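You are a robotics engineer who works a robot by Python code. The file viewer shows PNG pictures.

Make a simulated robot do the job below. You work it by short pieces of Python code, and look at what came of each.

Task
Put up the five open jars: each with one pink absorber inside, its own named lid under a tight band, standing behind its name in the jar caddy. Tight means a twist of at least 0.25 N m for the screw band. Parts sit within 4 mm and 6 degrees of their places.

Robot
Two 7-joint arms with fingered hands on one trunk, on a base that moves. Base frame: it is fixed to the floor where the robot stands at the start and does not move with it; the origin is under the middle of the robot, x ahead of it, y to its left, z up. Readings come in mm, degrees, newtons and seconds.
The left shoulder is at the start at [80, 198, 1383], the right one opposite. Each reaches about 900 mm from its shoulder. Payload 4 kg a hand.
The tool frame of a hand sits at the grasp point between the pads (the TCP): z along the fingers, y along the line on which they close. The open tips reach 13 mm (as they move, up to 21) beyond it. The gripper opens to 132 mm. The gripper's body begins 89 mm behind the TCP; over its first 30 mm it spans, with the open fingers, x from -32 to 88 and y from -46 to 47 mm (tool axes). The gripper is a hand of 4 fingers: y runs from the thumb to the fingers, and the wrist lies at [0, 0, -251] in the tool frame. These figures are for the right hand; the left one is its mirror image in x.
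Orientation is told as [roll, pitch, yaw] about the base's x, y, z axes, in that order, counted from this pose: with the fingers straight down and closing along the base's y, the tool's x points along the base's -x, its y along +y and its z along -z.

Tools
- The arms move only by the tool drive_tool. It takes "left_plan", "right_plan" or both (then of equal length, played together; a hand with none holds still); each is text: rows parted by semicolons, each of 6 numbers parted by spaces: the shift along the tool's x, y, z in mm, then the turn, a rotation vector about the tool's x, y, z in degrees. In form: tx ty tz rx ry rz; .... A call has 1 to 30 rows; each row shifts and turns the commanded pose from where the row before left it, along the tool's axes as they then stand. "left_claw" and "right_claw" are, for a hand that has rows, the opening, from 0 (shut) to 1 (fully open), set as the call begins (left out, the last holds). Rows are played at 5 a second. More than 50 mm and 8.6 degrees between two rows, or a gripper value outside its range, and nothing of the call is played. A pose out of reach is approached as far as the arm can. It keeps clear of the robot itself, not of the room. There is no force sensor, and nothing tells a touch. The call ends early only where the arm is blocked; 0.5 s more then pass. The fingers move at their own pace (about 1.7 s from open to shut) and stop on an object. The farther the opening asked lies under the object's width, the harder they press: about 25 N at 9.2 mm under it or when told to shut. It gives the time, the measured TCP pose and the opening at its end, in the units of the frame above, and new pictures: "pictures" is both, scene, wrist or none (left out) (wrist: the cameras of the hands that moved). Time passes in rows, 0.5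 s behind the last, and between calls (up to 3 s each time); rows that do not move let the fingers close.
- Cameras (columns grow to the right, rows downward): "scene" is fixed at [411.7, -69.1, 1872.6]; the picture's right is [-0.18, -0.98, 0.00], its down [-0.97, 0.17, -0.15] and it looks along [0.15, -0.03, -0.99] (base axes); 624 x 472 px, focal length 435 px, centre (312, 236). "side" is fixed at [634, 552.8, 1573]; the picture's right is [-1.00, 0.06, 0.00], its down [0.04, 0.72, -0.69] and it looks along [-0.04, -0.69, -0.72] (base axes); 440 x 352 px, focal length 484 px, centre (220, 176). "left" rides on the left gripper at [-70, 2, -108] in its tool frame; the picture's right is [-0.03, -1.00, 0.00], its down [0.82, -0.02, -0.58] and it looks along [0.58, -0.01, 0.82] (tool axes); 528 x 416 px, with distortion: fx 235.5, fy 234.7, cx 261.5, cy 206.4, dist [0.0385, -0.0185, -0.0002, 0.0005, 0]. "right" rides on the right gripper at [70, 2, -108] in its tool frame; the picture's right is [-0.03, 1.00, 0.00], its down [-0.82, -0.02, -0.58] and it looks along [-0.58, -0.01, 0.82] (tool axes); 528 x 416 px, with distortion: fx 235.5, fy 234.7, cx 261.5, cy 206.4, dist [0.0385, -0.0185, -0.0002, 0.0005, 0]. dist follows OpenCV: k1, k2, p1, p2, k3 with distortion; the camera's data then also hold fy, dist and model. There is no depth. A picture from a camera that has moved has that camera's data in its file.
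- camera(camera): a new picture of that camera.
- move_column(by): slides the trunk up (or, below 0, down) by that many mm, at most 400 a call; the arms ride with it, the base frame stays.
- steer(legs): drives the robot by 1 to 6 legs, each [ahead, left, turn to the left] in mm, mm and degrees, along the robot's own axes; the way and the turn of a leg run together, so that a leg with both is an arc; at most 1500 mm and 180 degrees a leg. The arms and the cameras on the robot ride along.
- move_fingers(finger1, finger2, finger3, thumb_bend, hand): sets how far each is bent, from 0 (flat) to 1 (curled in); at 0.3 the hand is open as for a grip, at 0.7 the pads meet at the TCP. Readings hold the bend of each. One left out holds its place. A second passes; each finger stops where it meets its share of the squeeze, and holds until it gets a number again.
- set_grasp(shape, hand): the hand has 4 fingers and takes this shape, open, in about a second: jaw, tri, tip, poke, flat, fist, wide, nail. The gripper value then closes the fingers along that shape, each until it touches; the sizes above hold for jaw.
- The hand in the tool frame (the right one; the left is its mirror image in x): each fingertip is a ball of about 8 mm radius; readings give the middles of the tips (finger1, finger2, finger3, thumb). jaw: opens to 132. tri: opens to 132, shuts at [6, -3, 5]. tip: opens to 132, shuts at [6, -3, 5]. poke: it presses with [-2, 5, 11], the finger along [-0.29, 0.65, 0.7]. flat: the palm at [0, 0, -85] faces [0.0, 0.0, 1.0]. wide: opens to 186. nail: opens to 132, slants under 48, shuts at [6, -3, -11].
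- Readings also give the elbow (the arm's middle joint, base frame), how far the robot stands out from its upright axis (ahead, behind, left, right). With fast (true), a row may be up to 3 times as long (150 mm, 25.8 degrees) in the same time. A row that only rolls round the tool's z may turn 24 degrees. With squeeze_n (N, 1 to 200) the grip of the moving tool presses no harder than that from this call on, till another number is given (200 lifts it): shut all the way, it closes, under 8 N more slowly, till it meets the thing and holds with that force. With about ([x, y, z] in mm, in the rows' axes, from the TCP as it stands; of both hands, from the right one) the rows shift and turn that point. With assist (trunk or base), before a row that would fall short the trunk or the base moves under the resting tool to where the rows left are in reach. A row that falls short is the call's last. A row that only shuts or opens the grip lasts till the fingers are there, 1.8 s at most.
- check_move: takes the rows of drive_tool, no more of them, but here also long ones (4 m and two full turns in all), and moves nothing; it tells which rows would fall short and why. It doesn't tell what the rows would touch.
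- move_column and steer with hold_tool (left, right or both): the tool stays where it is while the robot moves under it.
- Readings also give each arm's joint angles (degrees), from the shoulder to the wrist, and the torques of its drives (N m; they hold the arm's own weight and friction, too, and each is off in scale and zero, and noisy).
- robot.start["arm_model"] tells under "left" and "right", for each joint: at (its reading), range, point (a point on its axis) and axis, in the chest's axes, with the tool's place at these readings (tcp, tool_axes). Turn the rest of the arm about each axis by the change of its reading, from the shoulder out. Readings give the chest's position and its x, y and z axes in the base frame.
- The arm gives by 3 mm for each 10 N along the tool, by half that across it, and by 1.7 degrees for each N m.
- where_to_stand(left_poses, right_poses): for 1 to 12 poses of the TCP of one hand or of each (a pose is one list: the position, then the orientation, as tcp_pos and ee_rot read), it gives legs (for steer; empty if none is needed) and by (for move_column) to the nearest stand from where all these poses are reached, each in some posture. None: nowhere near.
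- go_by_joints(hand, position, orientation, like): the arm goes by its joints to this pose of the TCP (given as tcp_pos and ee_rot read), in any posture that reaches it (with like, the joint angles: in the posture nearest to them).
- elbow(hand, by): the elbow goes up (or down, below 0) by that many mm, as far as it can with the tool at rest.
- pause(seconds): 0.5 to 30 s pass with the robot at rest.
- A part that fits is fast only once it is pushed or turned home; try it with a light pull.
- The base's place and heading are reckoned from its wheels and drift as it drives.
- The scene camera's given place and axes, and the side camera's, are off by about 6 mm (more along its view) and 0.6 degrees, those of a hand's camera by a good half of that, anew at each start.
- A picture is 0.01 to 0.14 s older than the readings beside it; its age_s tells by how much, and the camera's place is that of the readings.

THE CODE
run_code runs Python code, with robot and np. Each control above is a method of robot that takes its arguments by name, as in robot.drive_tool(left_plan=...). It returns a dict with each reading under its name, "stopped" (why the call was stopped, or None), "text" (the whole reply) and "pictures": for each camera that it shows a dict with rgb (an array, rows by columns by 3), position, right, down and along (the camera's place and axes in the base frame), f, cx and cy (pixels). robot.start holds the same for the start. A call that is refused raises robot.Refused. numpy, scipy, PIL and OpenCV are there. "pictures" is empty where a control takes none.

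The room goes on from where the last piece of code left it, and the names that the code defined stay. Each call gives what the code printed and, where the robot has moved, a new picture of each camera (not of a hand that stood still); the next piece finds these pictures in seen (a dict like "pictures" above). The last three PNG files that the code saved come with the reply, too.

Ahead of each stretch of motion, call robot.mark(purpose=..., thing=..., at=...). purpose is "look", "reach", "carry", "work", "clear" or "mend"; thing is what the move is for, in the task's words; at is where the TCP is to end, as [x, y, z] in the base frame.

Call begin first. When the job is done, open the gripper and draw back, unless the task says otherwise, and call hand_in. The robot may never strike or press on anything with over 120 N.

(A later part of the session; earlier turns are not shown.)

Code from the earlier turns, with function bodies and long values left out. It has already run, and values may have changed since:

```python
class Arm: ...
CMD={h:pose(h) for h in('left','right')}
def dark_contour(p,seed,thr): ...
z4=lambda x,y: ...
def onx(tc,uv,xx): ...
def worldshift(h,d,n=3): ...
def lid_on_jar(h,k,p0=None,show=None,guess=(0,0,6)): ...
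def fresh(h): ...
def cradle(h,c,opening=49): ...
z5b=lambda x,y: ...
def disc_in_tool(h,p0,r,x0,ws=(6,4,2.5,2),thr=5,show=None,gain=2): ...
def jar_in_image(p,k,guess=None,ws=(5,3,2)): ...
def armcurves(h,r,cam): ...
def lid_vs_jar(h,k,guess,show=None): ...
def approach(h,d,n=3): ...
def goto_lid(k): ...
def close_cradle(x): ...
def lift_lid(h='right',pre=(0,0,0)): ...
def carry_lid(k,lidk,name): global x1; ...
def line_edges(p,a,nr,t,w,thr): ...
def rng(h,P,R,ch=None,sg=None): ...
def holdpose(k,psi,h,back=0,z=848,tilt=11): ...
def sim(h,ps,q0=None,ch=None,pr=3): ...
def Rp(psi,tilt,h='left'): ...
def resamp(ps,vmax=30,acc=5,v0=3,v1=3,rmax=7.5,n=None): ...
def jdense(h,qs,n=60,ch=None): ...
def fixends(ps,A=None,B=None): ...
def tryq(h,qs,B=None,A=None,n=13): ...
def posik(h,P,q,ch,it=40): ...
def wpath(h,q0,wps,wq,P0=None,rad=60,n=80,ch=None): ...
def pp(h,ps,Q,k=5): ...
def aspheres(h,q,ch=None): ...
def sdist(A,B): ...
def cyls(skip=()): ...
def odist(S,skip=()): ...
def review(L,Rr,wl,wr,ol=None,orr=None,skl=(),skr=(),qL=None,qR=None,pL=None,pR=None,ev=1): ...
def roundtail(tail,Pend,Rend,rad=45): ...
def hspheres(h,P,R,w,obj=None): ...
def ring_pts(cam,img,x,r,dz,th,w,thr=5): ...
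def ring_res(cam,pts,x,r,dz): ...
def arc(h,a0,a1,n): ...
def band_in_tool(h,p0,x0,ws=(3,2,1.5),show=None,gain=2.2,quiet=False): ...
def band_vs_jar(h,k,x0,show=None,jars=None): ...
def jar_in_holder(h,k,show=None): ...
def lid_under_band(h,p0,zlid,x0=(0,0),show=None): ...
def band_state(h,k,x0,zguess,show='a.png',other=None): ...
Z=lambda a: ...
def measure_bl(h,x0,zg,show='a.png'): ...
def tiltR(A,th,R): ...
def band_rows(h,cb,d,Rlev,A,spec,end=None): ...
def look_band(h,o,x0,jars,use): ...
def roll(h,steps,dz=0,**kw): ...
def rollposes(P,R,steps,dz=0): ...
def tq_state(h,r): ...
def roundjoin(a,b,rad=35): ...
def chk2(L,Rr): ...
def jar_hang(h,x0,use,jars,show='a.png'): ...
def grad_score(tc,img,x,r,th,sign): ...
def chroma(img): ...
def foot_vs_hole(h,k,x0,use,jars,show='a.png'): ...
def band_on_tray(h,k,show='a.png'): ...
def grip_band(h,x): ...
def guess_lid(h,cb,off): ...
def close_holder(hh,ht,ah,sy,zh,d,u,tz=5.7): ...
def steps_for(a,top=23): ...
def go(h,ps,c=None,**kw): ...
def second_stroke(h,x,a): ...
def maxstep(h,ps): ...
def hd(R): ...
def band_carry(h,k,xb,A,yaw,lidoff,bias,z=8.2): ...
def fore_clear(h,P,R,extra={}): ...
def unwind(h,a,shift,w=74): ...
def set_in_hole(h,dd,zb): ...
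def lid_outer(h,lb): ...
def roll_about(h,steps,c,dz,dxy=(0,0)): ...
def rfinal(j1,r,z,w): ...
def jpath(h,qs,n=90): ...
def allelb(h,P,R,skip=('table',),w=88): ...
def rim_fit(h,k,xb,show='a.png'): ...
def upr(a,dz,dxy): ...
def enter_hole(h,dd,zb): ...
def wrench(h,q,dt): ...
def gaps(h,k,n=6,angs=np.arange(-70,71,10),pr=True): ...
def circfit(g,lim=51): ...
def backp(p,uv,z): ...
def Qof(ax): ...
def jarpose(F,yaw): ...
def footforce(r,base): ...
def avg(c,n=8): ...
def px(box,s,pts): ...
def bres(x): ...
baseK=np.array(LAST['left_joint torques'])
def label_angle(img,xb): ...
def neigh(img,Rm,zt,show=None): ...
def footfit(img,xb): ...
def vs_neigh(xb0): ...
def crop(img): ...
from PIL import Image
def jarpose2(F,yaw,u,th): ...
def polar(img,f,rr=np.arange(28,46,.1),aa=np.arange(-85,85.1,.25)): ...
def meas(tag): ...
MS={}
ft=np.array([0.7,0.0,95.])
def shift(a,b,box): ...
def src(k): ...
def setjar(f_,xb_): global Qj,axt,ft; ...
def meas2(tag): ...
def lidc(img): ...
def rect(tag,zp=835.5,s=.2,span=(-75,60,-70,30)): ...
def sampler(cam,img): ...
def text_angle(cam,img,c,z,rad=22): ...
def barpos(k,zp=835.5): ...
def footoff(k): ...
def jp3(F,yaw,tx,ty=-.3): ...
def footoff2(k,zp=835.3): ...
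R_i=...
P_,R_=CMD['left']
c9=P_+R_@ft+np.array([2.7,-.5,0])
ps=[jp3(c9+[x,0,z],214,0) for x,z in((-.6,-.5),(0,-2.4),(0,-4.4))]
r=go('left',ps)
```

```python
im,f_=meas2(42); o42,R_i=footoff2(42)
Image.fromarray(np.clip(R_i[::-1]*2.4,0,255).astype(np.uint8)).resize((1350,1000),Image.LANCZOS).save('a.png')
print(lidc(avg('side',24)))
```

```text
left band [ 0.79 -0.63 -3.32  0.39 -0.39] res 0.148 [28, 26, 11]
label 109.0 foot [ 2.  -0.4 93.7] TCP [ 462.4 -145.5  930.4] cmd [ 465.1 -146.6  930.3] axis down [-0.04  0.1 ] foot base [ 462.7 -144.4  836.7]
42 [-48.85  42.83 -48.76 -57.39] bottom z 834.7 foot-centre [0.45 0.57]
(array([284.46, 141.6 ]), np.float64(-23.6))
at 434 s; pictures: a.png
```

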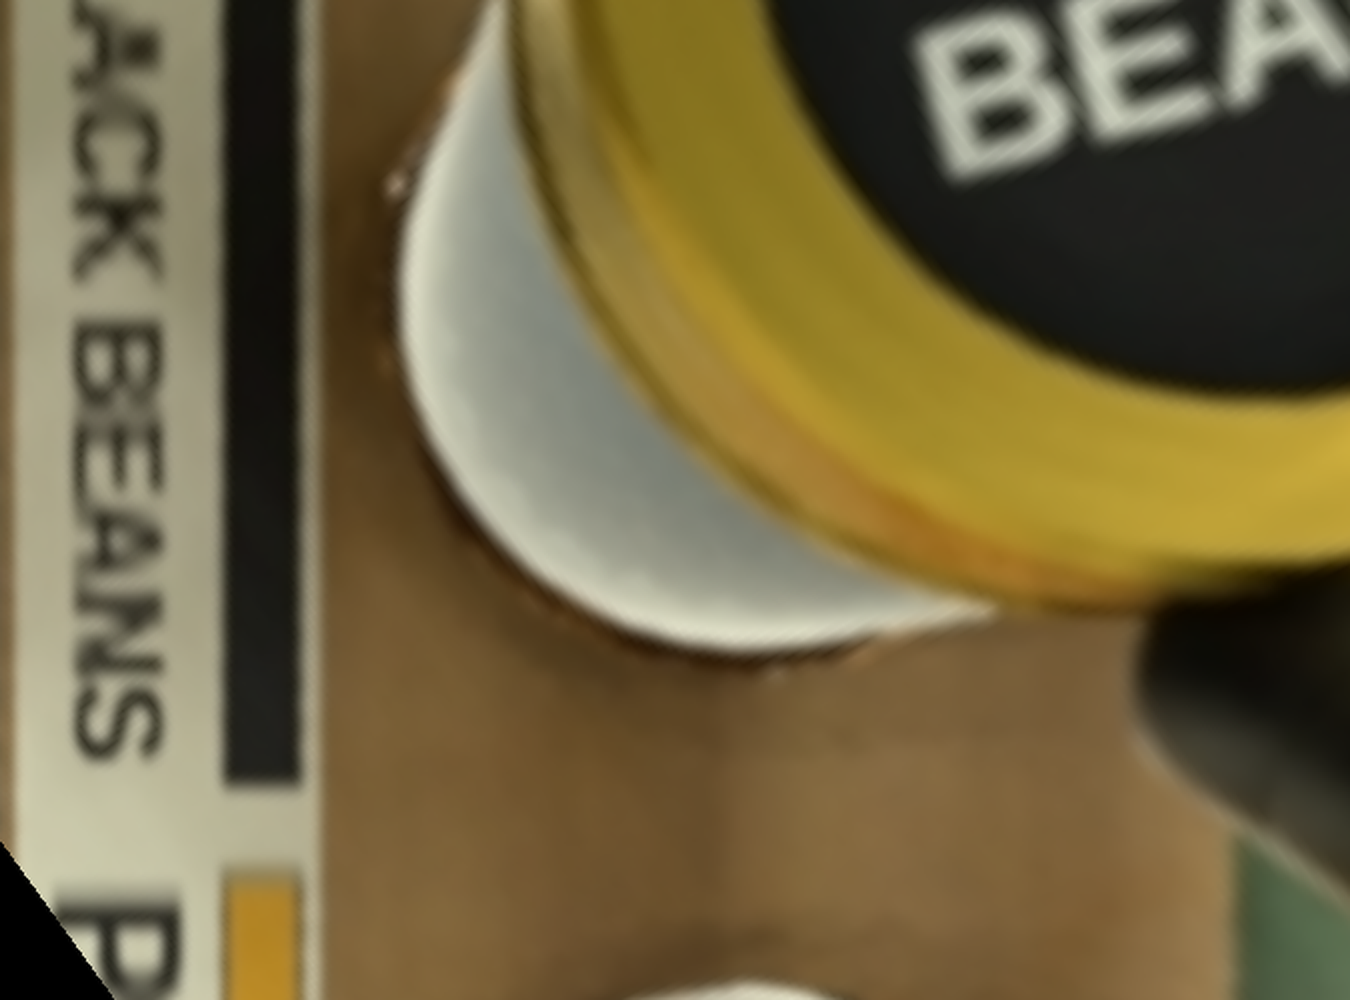

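```python
c10=c9+np.array([-.55,-.1,-4.4])
seq=[(-.5,214),(-1.8,213.8),(-2.7,212.9),(-3.2,211.8),(-3.8,210.8),(-5.2,210.3),(-6.9,210.3),(-8.4,210.3)]
ps=[jp3(c10+[0,0,z],yw,0) for z,yw in seq]
r=go('left',ps); F=footforce(r,baseK); tq_state('left',r)
ez=r['left_tcp_pos'][2]-CMD['left'][0][2]; print('z error',ez)
if ez<2.2 and F[2]<6.5:
    P_,R_=CMD['left']; r=go('left',[(P_+[0,0,-z],R_) for z in(4,9,14,17.2,19.4)]); footforce(r,baseK)
```

```text
t 435.8 stopped None chest [192.1, -159.1, 1312.0]
  left [465.3, -145.6, 927.4] [0.1, -0.4, -149.5] err [0.9, 1.0, 5.5] [-0.28, -0.36, 0.2] w 57.9 
    q [-43.5, -54.1, 82.1, 87.0, 65.6, -153.9, 49.5] tq [-0.25, 0.76, 4.63, 2.82, 0.2, -0.03, -0.34] 
    tips [[-17.9, 35.6, 5.1], [18.3, 36.7, 3.6], [18.7, -38.2, 4.7], [-20.1, -37.0, 4.3]]
force on foot [-0.2  0.5 15.7] res [-0.8  0.9  2.1 -2.8  0.4 -0.6 -2.2]
  j7 49.5 tq7 -0.34 lag 0.2 z 927.4 w 57.9 tips x [-17.9, 18.3, 18.7, -20.1] | holder [-0.12, 7.04, 11.31, 8.63, 0.7, 0.25, 0.06] (38, 8)
z error 5.46446162259474
at 436 s; pictures: scene, left, side
```

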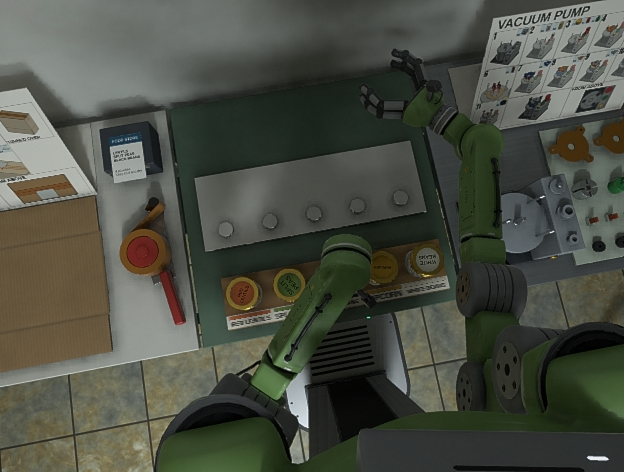

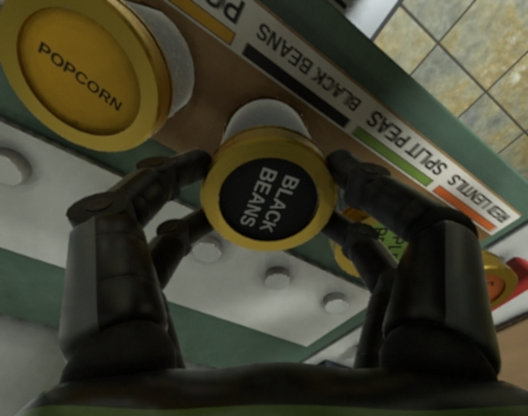

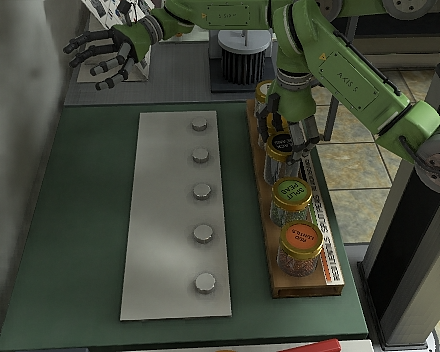

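```python
im,f_=meas2(43); o43,R_i=footoff2(43)
Image.fromarray(np.clip(R_i[::-1]*2.4,0,255).astype(np.uint8)).resize((1350,1000),Image.LANCZOS).save('a.png')
# height of the camera over the plate from the black bar's length
def barlen(k):
    R_i,xs,ys=rect(k,zp=835.3,span=(-60,-36,-70,70)); b=R_i[...,2]
    pr=b[(ys>-40)&(ys<0)].mean(0); w=np.clip(np.percentile(pr,50)*.7-pr,0,None); xb_=w@xs/w.sum(); d=np.gradient(b[:,np.abs(xs-xb_)<1.5].mean(1))
    def e(lo,hi,s): m=(ys>lo)&(ys<hi); g=s*d[m]; w=np.clip(g-.3*g.max(),0,None); return w@ys[m]/w.sum()
    a=(e(-52,-43,-1)+e(-62,-52,1))/2; c=(e(43,52,1)+e(52,62,-1))/2; L=c-a; hc=(MS[k][4][2]+108-835.3)*105/L
    print(k,'pitch',round(L,2),'centre y',round(-(a+c)/2,2),'TCP z',round(835.3+hc-108,1),'bottom',round(835.3+hc-108-MS[k][0][2]-99,1))
for k in (41,42,43): barlen(k)
```

```text
left band [ 0.43 -1.   -4.59  0.27 -0.61] res 0.166 [26, 26, 14]
label 109.0 foot [ 2.3 -1.  92.4] TCP [ 464.2 -146.8  926. ] cmd [ 464.4 -146.6  921.9] axis down [0.54 0.32] foot base [ 465.  -145.2  833.6]
43 [-49.02  45.54 -48.97 -57.8 ] bottom z 831.6 foot-centre [0.62 0.88]
41 pitch 105.86 centre y 0.23 TCP z 933.6 bottom 837.9
42 pitch 105.83 centre y 0.16 TCP z 928.8 bottom 833.1
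43 pitch 105.11 centre y 0.83 TCP z 925.8 bottom 831.4
at 436 s; pictures: a.png
```

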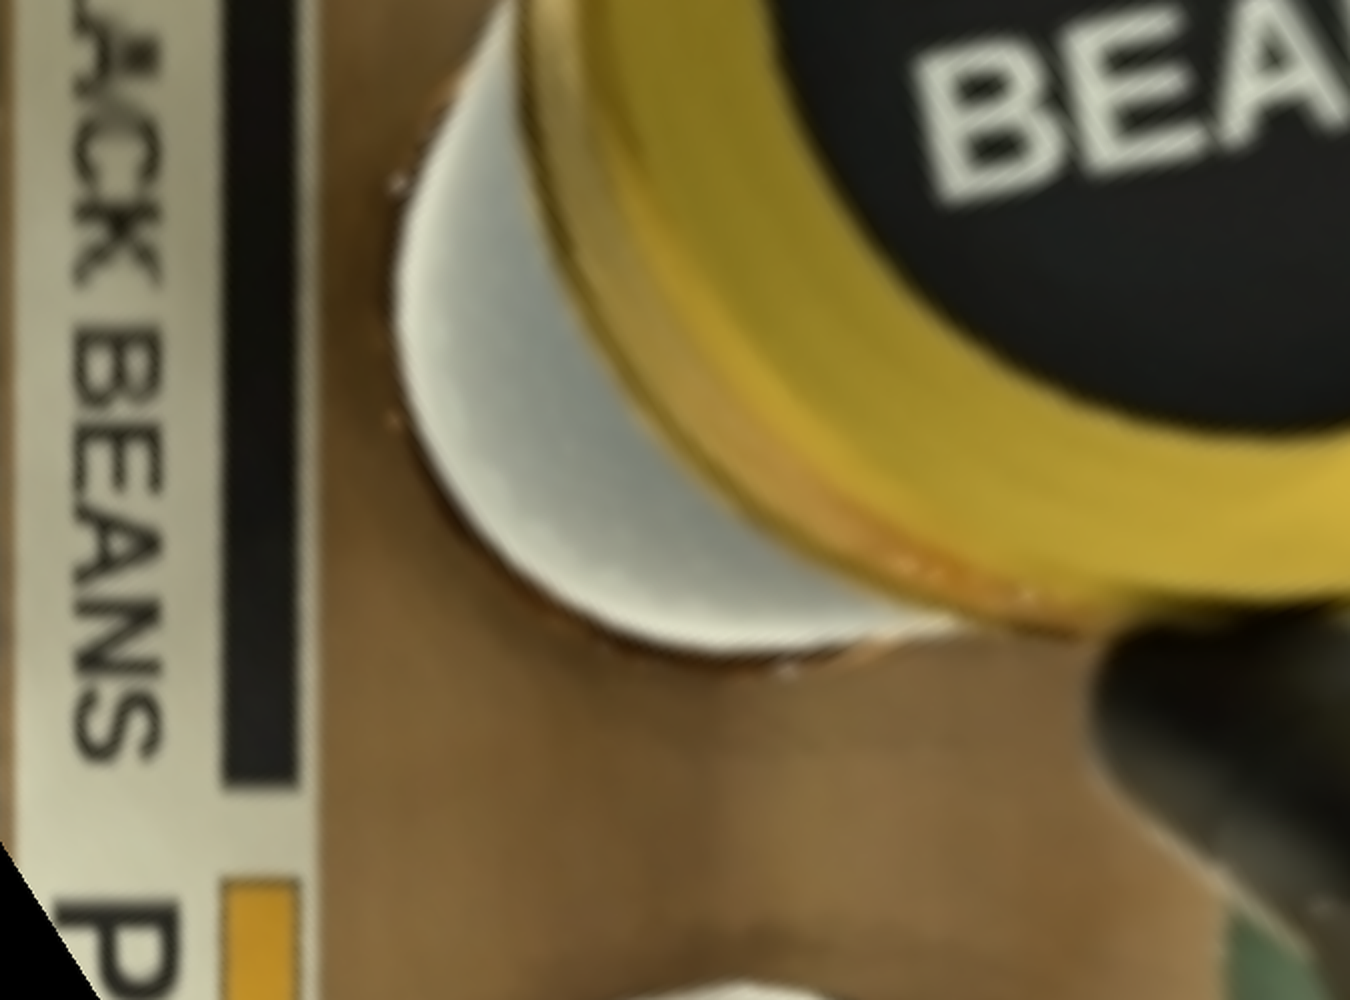

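```python
def jiggle(cen,yaw,z0,z1,a0=180.,npass=10,soft=3.2,stiff=2.2,dyaw=0.,step=155.):
    ex=np.array([-np.cos(np.radians(yaw)),-np.sin(np.radians(yaw)),0]); ey=np.array([-np.sin(np.radians(yaw)),np.cos(np.radians(yaw)),0])
    pts=[np.zeros(3)]+[soft*np.cos(np.radians(a0+step*i))*ex+stiff*np.sin(np.radians(a0+step*i))*ey for i in range(npass)]
    out=[]
    for i in range(npass):
        for f in(.5,1):
            u=(i+f)/npass; out.append(jp3(cen+pts[i]+(pts[i+1]-pts[i])*f+[0,0,z0+(z1-z0)*u],yaw+dyaw*u,0))
    return out,pts[-1]
cj=c10+np.array([-.3,-.3,0])
jg,last=jiggle(cj,210.6,-1.6,-5.6,npass=10)
ps=[jp3(cj+[0,0,z],210.6,0) for z in(-4.5,-1.8,-1.2)]+jg+[jp3(cj+last*a+[0,0,z],210.6,0) for a,z in((.4,-6.5),(0,-7.7),(0,-9))]
print(len(ps),maxstep('left',ps))
robot.mark(purpose="work",thing="black beans jar, jiggled into its hole in the jar caddy",at=ps[-1][0].round().tolist())
r=go('left',ps); F=footforce(r,baseK); tq_state('left',r)
ez=r['left_tcp_pos'][2]-CMD['left'][0][2]; print('z error',ez)
if ez<2.2 and F[2]<6.5:
    P_,R_=CMD['left']; r=go('left',[(P_+[0,0,-z],R_) for z in(4,9,13.5,16.6,18.6)]); footforce(r,baseK)
```

```text
26 (np.float64(3.9), np.float64(0.3))
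t 441.2 stopped None chest [192.0, -159.0, 1312.0]
  left [462.7, -146.3, 927.3] [0.0, -0.3, -149.6] err [-1.4, 0.7, 6.0] [-0.15, -0.39, -0.2] w 57.9 
    q [-43.7, -54.6, 82.7, 86.4, 64.7, -152.9, 48.7] tq [0.57, 2.53, 4.89, 4.31, -0.09, 0.35, -0.31] 
    tips [[-18.2, 36.0, 3.9], [18.4, 34.7, 4.2], [18.7, -38.2, 4.7], [-20.1, -37.0, 4.3]]
force on foot [-4.3  3.1 17.3] res [ 0.4  0.8  0.1 -0.6  0.3 -0.3 -0.9]
  j7 48.7 tq7 -0.31 lag -0.2 z 927.3 w 57.9 tips x [-18.2, 18.4, 18.7, -20.1] | holder [-0.03, 7.09, 11.0, 8.6, 0.72, 0.24, 0.05] (38, 8)
z error 5.964472437978884
at 441 s; pictures: scene, side
```

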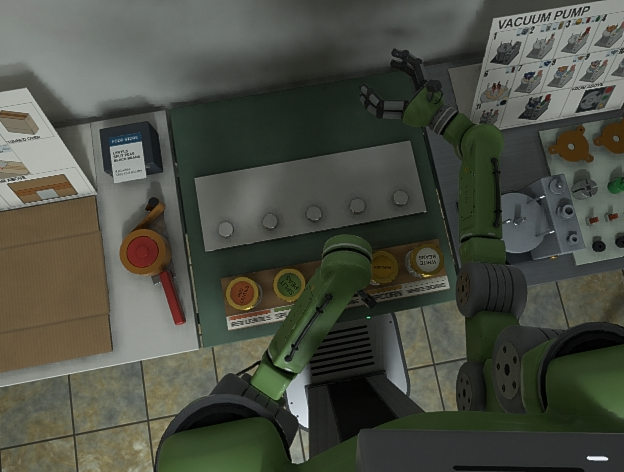

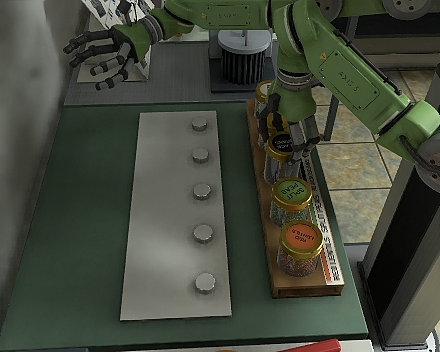

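```python
im,f_=meas2(44); o44,R_i=footoff2(44); barlen(44)
Image.fromarray(np.clip(R_i[::-1]*2.4,0,255).astype(np.uint8)).resize((1350,1000),Image.LANCZOS).save('a.png')
im12=avg('side',24); Image.fromarray(np.clip(im12[120:230,240:330]*2,0,255).astype(np.uint8)).resize((810,990),Image.LANCZOS).save('c.png')
Image.fromarray(np.clip(im*1.9,0,255).astype(np.uint8)).resize((1320,1040),Image.LANCZOS).save('b.png')
```

```text
left band [ 0.36 -1.58 -4.7  -0.1  -0.33] res 0.151 [26, 26, 14]
label 109.0 foot [ 2.5 -1.  92.3] TCP [ 463.7 -146.2  926.7] cmd [ 464.1 -147.   921.3] axis down [0.78 0.04] foot base [ 464.6 -144.6  834.4]
44 [-48.63  43.16 -48.96 -57.86] bottom z 832.4 foot-centre [0.23 0.91]
44 pitch 105.76 centre y 0.53 TCP z 925.3 bottom 831.0
at 441 s; pictures: a.png, c.png, b.png
```

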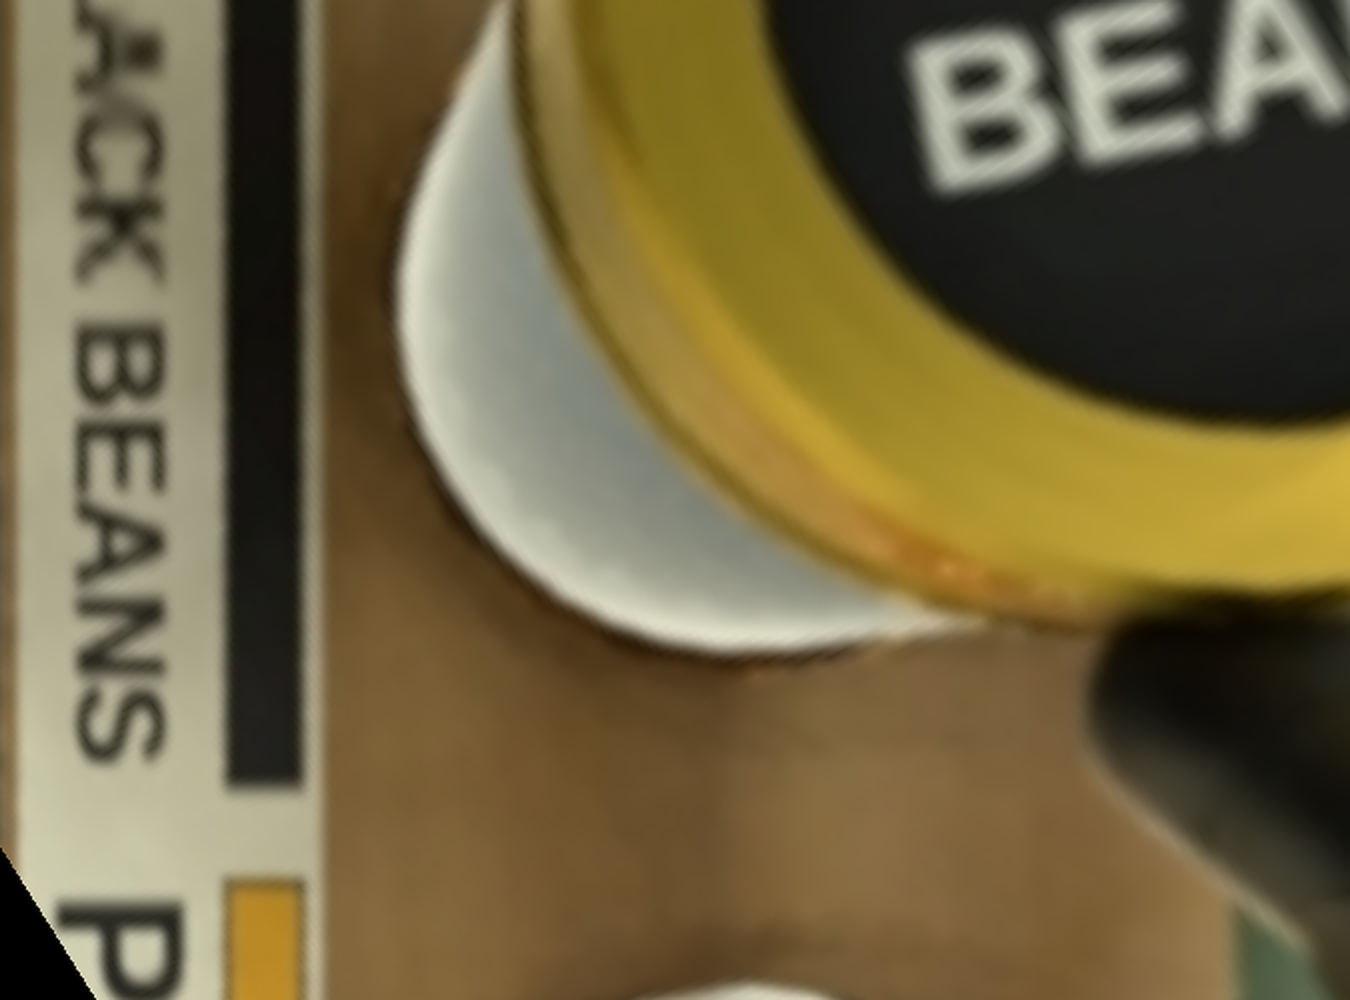

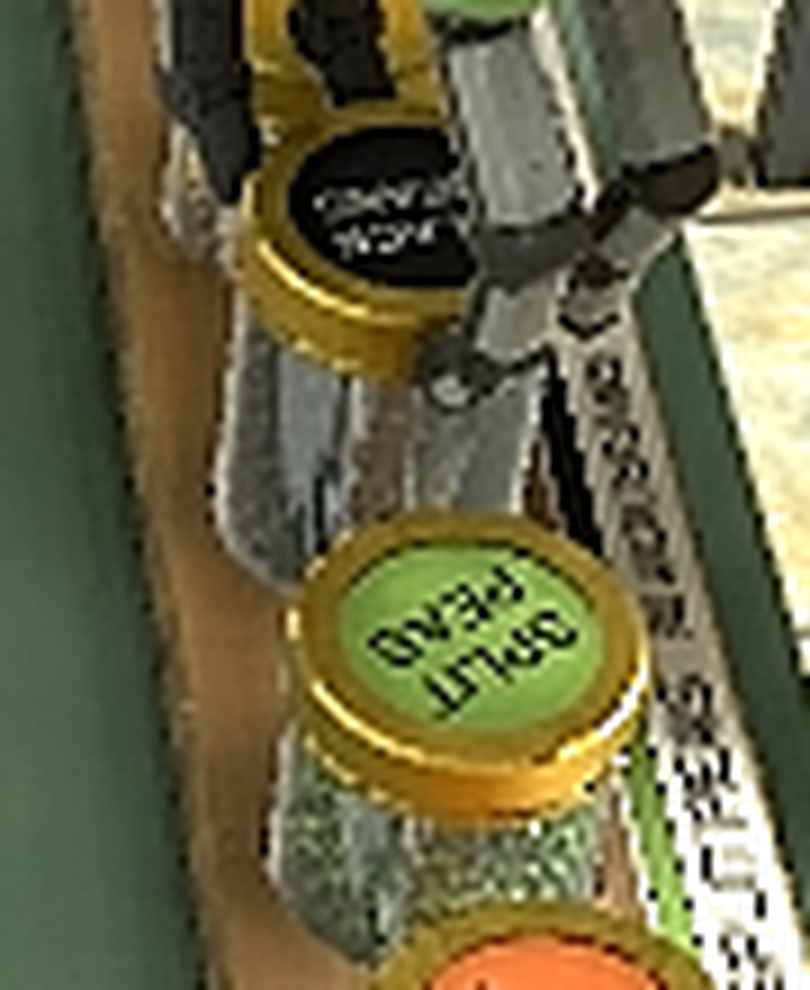

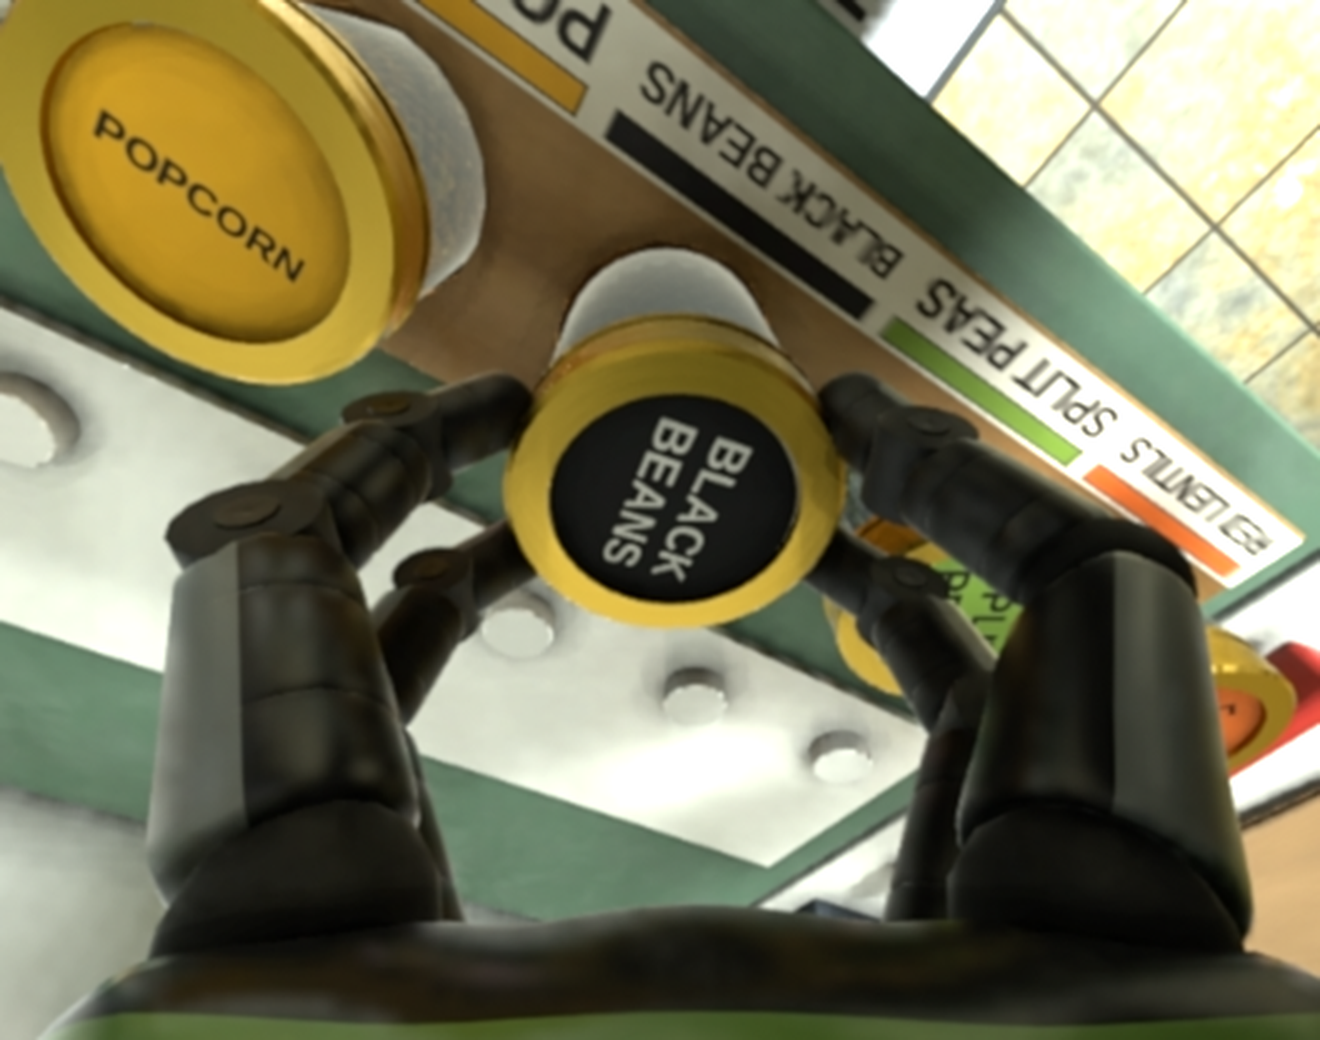

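```python
from PIL import Image
a=robot.camera(camera='scene'); b=robot.camera(camera='side'); c_=robot.camera(camera='left')
for k,v in (('scene',a),('side',b),('left',c_)):
    im=v['pictures'][k]['rgb']
    Image.fromarray(im).resize((im.shape[1]*2,im.shape[0]*2),Image.LANCZOS).save(f'now_{k}.png')
print(c_['text'][:3000])
```

```text
taken
at 441 s; pictures: now_scene.png, now_side.png, now_left.png
```

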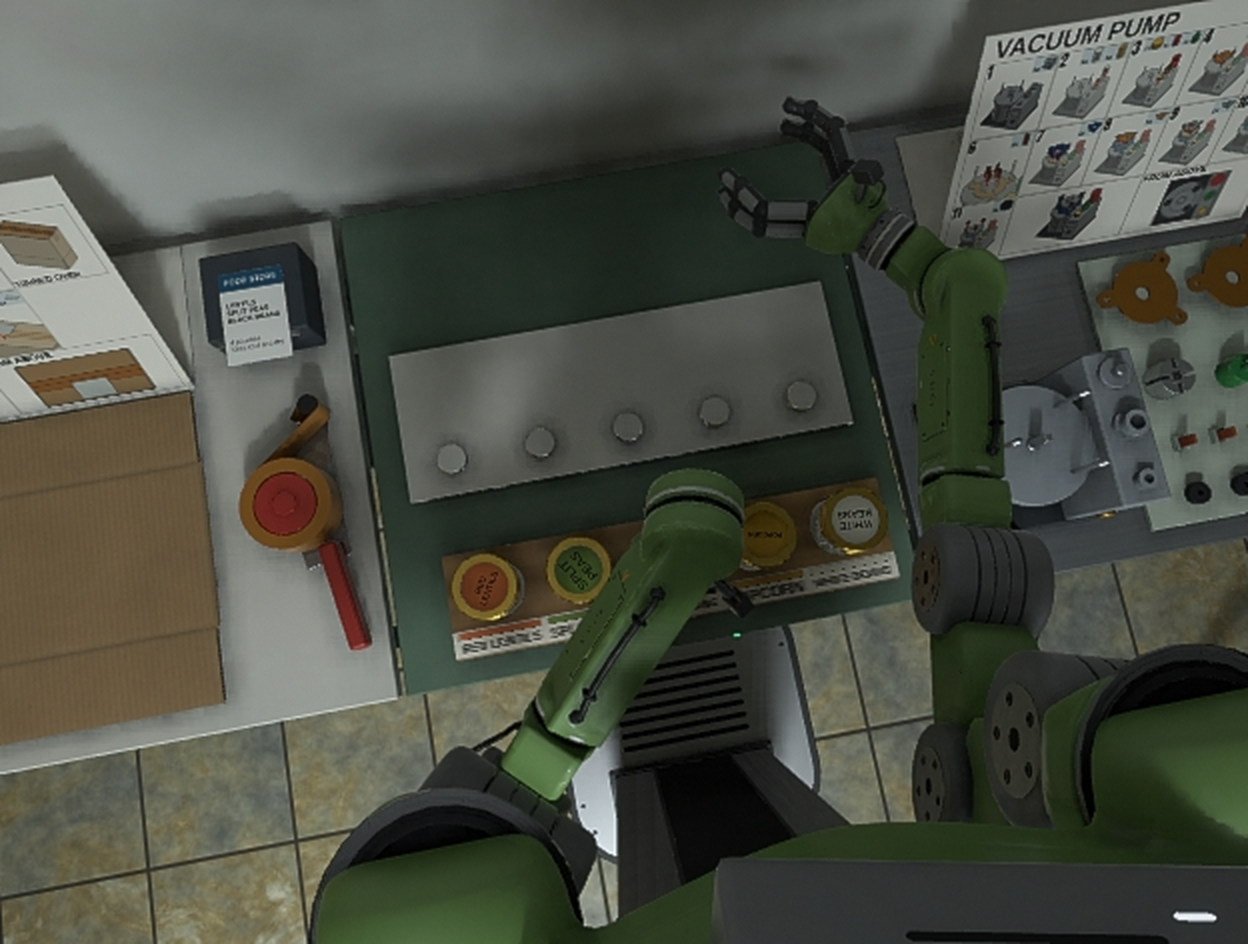

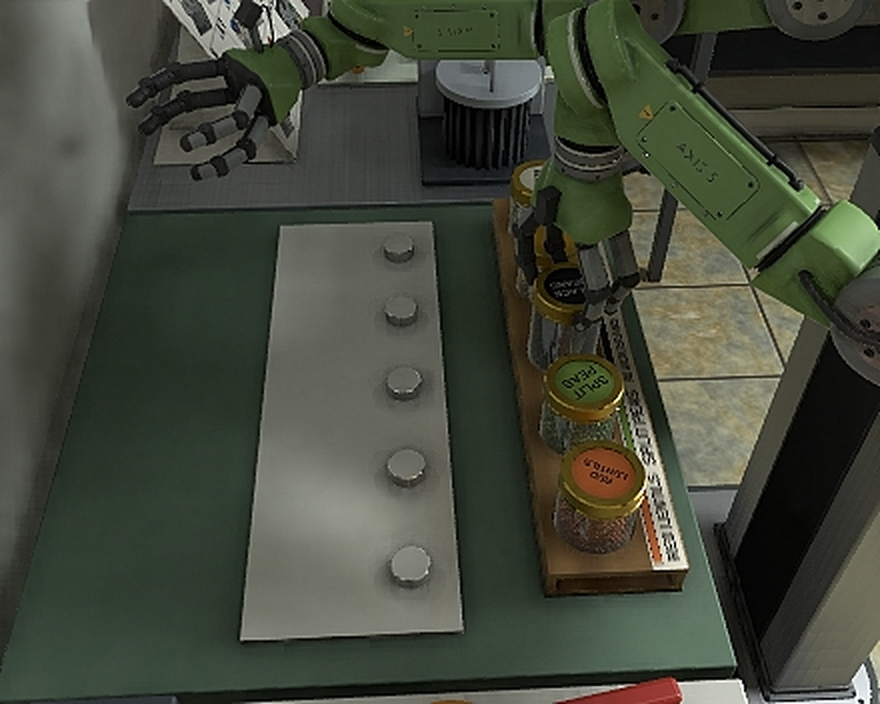

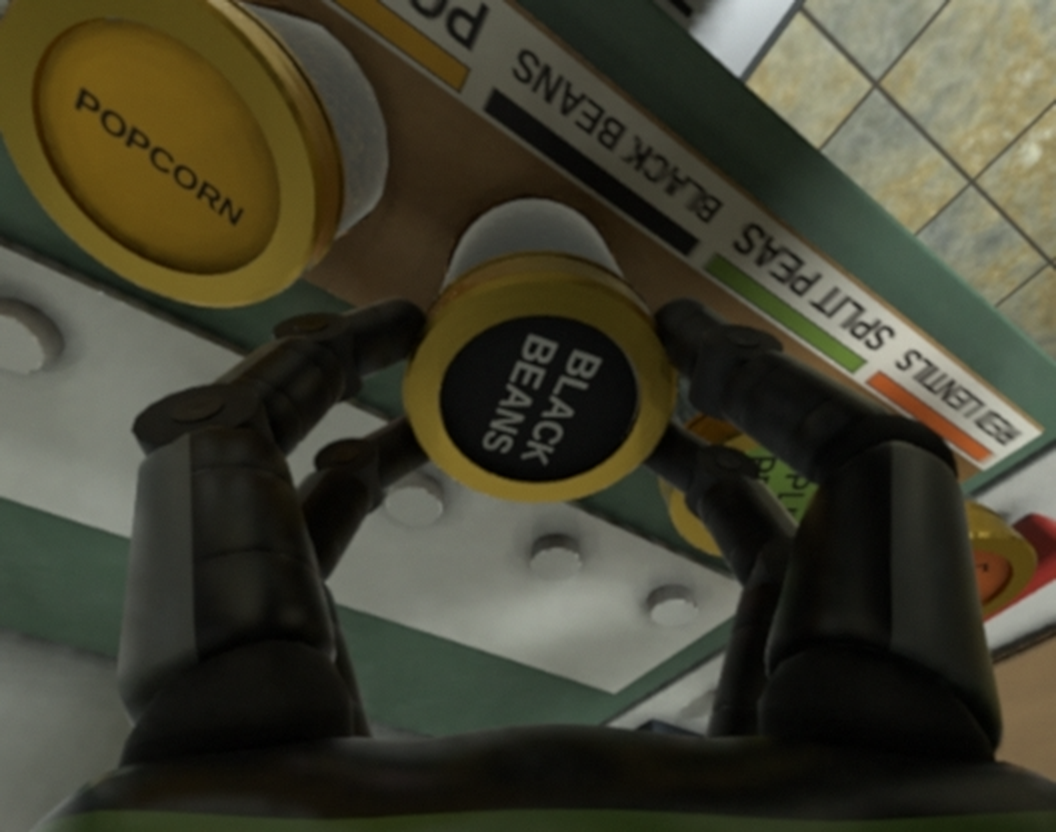

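```python
import inspect
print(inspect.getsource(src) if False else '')
N=0
idx=[]
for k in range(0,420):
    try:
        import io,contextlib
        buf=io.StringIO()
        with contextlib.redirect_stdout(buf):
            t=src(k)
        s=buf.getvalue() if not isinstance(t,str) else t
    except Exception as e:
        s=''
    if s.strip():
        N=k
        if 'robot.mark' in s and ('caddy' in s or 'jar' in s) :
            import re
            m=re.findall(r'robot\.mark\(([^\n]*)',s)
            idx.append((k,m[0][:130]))
print(N)
for k,m in idx: print(k,m)
```

```text
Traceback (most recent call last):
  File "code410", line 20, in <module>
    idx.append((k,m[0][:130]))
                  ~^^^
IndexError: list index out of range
at 441 s; pictures: none, as the robot has not moved
```

```python
import io,contextlib,re
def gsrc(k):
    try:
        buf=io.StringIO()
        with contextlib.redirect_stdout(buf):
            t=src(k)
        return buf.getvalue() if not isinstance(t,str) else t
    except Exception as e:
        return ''
for k in range(0,410):
    s=gsrc(k)
    m=re.findall(r'robot\.mark\(([^\n]*)',s)
    if m and ('jar' in m[0] or 'caddy' in m[0]):
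        print(k,m[0][:140])
```

```text
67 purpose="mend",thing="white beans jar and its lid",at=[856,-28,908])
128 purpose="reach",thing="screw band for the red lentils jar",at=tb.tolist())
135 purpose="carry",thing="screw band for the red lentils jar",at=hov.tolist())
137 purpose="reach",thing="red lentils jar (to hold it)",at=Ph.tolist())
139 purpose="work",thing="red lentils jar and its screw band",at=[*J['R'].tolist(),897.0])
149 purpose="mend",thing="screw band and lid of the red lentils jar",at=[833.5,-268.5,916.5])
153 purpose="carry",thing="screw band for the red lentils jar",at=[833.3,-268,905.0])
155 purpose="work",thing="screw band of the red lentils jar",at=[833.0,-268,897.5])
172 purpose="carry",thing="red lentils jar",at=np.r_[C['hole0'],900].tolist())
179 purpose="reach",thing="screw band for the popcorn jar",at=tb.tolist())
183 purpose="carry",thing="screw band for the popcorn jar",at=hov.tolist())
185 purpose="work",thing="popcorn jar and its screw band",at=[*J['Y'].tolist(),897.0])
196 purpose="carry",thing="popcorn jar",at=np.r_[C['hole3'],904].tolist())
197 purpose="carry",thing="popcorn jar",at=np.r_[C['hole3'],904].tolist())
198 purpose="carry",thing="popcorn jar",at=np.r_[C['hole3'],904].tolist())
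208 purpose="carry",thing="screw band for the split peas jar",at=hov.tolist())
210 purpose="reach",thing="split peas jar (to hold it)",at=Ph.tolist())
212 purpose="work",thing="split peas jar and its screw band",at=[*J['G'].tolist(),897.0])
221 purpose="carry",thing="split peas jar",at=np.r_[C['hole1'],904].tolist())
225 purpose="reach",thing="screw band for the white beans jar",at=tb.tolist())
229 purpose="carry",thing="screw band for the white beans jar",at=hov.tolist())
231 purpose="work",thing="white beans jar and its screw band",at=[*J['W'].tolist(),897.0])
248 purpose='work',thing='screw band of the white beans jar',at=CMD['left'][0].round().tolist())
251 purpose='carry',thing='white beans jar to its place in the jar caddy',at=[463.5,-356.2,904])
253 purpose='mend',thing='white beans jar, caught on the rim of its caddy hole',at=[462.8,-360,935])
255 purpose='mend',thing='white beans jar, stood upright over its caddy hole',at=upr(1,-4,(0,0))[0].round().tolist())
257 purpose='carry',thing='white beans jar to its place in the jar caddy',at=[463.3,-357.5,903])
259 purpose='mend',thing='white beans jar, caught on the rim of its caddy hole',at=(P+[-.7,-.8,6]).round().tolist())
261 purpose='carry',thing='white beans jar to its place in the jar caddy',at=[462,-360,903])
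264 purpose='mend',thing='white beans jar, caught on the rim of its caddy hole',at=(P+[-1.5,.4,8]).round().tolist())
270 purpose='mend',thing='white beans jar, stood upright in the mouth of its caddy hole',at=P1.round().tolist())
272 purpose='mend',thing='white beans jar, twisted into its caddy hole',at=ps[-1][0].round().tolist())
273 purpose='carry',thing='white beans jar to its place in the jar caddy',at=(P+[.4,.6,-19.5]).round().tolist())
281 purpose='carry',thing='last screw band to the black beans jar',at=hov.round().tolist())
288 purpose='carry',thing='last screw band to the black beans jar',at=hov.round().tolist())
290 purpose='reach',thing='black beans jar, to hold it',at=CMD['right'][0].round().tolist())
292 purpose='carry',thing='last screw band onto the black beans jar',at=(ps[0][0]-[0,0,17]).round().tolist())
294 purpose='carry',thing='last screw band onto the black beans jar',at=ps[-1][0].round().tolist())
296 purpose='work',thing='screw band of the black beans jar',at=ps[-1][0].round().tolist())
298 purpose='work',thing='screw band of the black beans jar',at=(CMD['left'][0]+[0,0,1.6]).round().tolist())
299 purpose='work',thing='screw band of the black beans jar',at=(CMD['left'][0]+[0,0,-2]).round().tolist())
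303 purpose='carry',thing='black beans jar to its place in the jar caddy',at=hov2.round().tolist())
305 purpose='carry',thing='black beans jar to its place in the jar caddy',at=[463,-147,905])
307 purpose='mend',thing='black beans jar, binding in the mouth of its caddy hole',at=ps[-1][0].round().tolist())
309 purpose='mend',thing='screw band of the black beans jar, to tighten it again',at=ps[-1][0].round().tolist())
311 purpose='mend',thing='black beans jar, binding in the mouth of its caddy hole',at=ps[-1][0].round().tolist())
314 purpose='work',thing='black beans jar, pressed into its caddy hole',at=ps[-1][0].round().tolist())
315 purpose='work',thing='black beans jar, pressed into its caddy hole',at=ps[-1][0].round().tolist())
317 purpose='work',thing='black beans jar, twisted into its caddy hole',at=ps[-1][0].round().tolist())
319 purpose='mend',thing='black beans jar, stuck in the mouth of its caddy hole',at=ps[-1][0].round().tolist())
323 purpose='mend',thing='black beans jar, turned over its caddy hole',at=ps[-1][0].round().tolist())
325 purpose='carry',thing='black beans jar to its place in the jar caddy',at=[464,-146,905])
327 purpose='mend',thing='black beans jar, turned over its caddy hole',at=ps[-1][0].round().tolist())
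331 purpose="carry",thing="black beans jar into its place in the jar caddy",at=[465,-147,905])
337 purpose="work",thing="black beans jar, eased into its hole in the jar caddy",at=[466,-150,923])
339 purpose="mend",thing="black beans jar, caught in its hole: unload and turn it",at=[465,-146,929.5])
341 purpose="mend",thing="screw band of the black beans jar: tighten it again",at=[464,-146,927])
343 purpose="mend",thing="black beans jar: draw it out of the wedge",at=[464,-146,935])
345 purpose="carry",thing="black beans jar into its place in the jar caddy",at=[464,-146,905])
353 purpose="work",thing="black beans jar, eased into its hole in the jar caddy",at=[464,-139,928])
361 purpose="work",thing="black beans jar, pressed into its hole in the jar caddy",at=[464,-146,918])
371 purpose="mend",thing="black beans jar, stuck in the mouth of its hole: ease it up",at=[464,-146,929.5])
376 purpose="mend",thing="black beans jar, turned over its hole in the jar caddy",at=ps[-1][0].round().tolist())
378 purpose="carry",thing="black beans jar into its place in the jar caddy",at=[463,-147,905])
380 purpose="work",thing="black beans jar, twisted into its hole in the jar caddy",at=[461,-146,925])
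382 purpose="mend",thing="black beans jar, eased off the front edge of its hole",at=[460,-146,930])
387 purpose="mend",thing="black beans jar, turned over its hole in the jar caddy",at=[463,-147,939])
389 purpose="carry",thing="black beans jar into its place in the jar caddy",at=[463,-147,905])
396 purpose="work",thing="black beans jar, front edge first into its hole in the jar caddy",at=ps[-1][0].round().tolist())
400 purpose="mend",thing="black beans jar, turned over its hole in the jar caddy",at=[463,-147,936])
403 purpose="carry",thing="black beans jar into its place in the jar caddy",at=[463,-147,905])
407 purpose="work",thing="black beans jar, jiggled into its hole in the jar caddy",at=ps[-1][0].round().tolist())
at 441 s; pictures: none, as the robot has not moved
```

```python
for k in (171,172,173,174,175,197,198,220,221,222,250,251):
    print('#####',k); print(gsrc(k)[:1500])
```

```text
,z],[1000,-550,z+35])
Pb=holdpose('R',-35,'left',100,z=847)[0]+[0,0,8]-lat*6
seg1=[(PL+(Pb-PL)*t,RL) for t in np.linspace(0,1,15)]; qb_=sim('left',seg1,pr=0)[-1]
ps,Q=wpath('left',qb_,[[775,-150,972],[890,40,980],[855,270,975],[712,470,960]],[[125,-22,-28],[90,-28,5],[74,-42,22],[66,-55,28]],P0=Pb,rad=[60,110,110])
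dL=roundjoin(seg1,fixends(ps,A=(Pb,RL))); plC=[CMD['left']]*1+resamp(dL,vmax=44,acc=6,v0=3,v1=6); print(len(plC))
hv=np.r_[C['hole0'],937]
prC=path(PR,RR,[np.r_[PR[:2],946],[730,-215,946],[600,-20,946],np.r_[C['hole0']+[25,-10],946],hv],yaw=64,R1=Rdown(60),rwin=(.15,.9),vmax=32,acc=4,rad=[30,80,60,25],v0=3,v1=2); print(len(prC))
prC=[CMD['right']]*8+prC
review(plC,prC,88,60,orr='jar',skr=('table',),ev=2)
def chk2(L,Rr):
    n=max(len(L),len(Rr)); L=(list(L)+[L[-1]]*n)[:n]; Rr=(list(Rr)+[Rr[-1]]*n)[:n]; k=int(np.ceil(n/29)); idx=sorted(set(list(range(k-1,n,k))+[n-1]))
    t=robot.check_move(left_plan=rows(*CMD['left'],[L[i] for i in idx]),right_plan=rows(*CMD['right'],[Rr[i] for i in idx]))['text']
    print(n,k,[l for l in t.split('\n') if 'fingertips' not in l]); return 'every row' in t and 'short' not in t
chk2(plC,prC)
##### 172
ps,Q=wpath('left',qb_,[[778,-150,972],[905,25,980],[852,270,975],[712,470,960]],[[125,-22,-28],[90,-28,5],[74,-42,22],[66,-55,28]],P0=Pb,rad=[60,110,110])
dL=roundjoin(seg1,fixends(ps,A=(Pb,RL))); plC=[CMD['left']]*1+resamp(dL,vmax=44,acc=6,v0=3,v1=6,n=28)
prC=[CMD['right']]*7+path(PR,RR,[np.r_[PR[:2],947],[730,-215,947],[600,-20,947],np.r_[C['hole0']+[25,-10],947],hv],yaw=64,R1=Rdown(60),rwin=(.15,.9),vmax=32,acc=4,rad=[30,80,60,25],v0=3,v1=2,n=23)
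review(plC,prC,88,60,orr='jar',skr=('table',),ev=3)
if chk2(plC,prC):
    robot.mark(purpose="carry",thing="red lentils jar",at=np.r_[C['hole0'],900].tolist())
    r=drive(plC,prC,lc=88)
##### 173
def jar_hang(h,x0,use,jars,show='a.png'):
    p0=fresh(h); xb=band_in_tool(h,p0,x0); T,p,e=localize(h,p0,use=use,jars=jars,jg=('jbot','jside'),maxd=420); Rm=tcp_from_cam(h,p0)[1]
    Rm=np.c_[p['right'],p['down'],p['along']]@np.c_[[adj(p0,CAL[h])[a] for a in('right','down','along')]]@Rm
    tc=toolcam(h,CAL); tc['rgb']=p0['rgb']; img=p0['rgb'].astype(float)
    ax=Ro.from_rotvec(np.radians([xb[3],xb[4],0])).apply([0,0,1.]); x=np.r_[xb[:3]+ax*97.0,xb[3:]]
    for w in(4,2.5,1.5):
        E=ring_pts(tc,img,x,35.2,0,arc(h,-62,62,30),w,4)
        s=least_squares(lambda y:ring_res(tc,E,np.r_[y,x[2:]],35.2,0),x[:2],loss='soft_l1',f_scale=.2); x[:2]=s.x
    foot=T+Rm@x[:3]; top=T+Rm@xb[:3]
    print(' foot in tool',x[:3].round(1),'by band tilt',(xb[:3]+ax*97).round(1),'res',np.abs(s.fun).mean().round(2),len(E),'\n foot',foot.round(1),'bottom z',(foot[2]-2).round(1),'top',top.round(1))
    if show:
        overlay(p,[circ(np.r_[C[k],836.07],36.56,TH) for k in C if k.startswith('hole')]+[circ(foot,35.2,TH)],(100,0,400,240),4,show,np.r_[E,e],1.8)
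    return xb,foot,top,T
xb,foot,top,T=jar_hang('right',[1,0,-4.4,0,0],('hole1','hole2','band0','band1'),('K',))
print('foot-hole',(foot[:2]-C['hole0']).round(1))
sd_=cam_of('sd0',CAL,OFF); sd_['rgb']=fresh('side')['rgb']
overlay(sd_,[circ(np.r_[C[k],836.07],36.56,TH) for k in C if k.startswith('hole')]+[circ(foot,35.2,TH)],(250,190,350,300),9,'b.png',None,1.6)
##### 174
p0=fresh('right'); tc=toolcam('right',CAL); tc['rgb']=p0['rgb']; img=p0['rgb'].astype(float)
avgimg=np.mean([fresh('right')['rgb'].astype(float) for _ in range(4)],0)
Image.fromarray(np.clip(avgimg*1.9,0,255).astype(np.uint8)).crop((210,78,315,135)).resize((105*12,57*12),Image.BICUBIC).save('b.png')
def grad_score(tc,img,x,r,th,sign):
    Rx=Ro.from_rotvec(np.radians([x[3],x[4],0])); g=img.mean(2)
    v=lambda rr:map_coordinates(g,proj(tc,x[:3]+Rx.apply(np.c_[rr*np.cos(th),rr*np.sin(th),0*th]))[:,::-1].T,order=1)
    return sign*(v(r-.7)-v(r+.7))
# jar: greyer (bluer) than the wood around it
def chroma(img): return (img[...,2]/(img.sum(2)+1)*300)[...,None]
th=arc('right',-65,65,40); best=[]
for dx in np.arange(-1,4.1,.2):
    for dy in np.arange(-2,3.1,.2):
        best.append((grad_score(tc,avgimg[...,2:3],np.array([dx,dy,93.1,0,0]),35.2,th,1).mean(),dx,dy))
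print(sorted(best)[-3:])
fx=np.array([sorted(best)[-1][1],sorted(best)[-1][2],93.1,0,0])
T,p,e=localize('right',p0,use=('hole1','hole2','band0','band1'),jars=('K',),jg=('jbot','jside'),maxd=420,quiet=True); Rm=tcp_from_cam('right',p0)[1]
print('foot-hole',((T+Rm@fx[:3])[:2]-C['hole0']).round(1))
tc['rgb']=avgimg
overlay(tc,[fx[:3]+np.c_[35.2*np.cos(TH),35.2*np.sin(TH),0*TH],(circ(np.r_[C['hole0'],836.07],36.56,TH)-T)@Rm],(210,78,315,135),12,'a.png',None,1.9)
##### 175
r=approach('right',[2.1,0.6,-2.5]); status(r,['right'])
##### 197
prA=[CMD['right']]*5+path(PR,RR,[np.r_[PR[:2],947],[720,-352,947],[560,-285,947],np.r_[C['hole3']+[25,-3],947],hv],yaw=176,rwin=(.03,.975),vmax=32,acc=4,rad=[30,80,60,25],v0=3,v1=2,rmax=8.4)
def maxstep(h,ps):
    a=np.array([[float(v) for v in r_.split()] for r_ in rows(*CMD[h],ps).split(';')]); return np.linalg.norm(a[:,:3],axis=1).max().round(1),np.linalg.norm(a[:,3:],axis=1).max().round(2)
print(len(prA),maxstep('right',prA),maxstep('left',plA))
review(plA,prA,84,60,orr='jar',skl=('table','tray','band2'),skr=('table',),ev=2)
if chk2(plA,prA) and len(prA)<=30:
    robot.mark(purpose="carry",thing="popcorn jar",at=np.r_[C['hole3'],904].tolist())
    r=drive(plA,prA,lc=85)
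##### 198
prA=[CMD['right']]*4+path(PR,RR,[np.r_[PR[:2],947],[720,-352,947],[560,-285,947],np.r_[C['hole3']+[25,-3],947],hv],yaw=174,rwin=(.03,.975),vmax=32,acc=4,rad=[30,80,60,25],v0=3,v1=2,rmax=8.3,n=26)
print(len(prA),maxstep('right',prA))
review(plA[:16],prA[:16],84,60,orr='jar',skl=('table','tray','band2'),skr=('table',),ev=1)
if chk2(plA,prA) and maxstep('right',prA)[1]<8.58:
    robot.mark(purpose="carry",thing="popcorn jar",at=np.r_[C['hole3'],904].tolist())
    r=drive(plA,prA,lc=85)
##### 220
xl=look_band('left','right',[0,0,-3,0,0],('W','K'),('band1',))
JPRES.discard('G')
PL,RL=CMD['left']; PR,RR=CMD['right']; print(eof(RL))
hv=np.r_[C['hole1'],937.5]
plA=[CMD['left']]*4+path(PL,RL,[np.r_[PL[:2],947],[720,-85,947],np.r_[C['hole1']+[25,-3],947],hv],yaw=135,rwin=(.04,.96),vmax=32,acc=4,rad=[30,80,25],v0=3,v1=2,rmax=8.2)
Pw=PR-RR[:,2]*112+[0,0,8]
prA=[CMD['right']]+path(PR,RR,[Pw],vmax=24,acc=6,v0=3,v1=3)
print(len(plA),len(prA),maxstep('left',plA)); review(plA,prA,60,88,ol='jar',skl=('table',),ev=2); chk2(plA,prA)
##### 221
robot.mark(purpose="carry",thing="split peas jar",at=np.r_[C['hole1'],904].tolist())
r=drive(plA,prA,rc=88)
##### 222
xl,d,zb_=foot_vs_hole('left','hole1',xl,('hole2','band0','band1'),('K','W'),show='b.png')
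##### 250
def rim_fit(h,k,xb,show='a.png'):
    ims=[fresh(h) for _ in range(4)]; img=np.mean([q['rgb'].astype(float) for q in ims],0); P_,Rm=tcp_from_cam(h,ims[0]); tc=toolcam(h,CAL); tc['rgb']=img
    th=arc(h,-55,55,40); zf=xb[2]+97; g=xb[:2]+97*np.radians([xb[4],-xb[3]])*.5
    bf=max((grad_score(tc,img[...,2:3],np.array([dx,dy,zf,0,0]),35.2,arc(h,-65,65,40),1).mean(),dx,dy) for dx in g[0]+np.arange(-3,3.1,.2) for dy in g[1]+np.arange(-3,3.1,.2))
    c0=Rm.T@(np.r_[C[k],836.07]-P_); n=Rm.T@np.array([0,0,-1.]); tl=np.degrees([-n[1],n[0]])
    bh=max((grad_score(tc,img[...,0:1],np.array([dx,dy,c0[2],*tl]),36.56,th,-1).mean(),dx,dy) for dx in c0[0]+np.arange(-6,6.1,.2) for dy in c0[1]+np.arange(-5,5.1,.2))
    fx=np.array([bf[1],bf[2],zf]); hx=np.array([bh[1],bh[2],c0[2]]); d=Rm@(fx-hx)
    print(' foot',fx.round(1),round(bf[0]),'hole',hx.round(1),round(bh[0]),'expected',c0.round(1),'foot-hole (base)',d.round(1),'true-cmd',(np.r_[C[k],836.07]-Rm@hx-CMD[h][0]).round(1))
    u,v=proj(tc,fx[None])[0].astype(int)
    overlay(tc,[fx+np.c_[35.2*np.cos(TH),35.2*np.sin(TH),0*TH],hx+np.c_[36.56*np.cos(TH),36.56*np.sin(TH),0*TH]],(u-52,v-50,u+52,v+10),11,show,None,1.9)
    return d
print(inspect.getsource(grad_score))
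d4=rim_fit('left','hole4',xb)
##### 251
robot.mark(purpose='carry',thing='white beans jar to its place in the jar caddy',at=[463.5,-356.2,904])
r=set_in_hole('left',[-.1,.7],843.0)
at 441 s; pictures: none, as the robot has not moved
```

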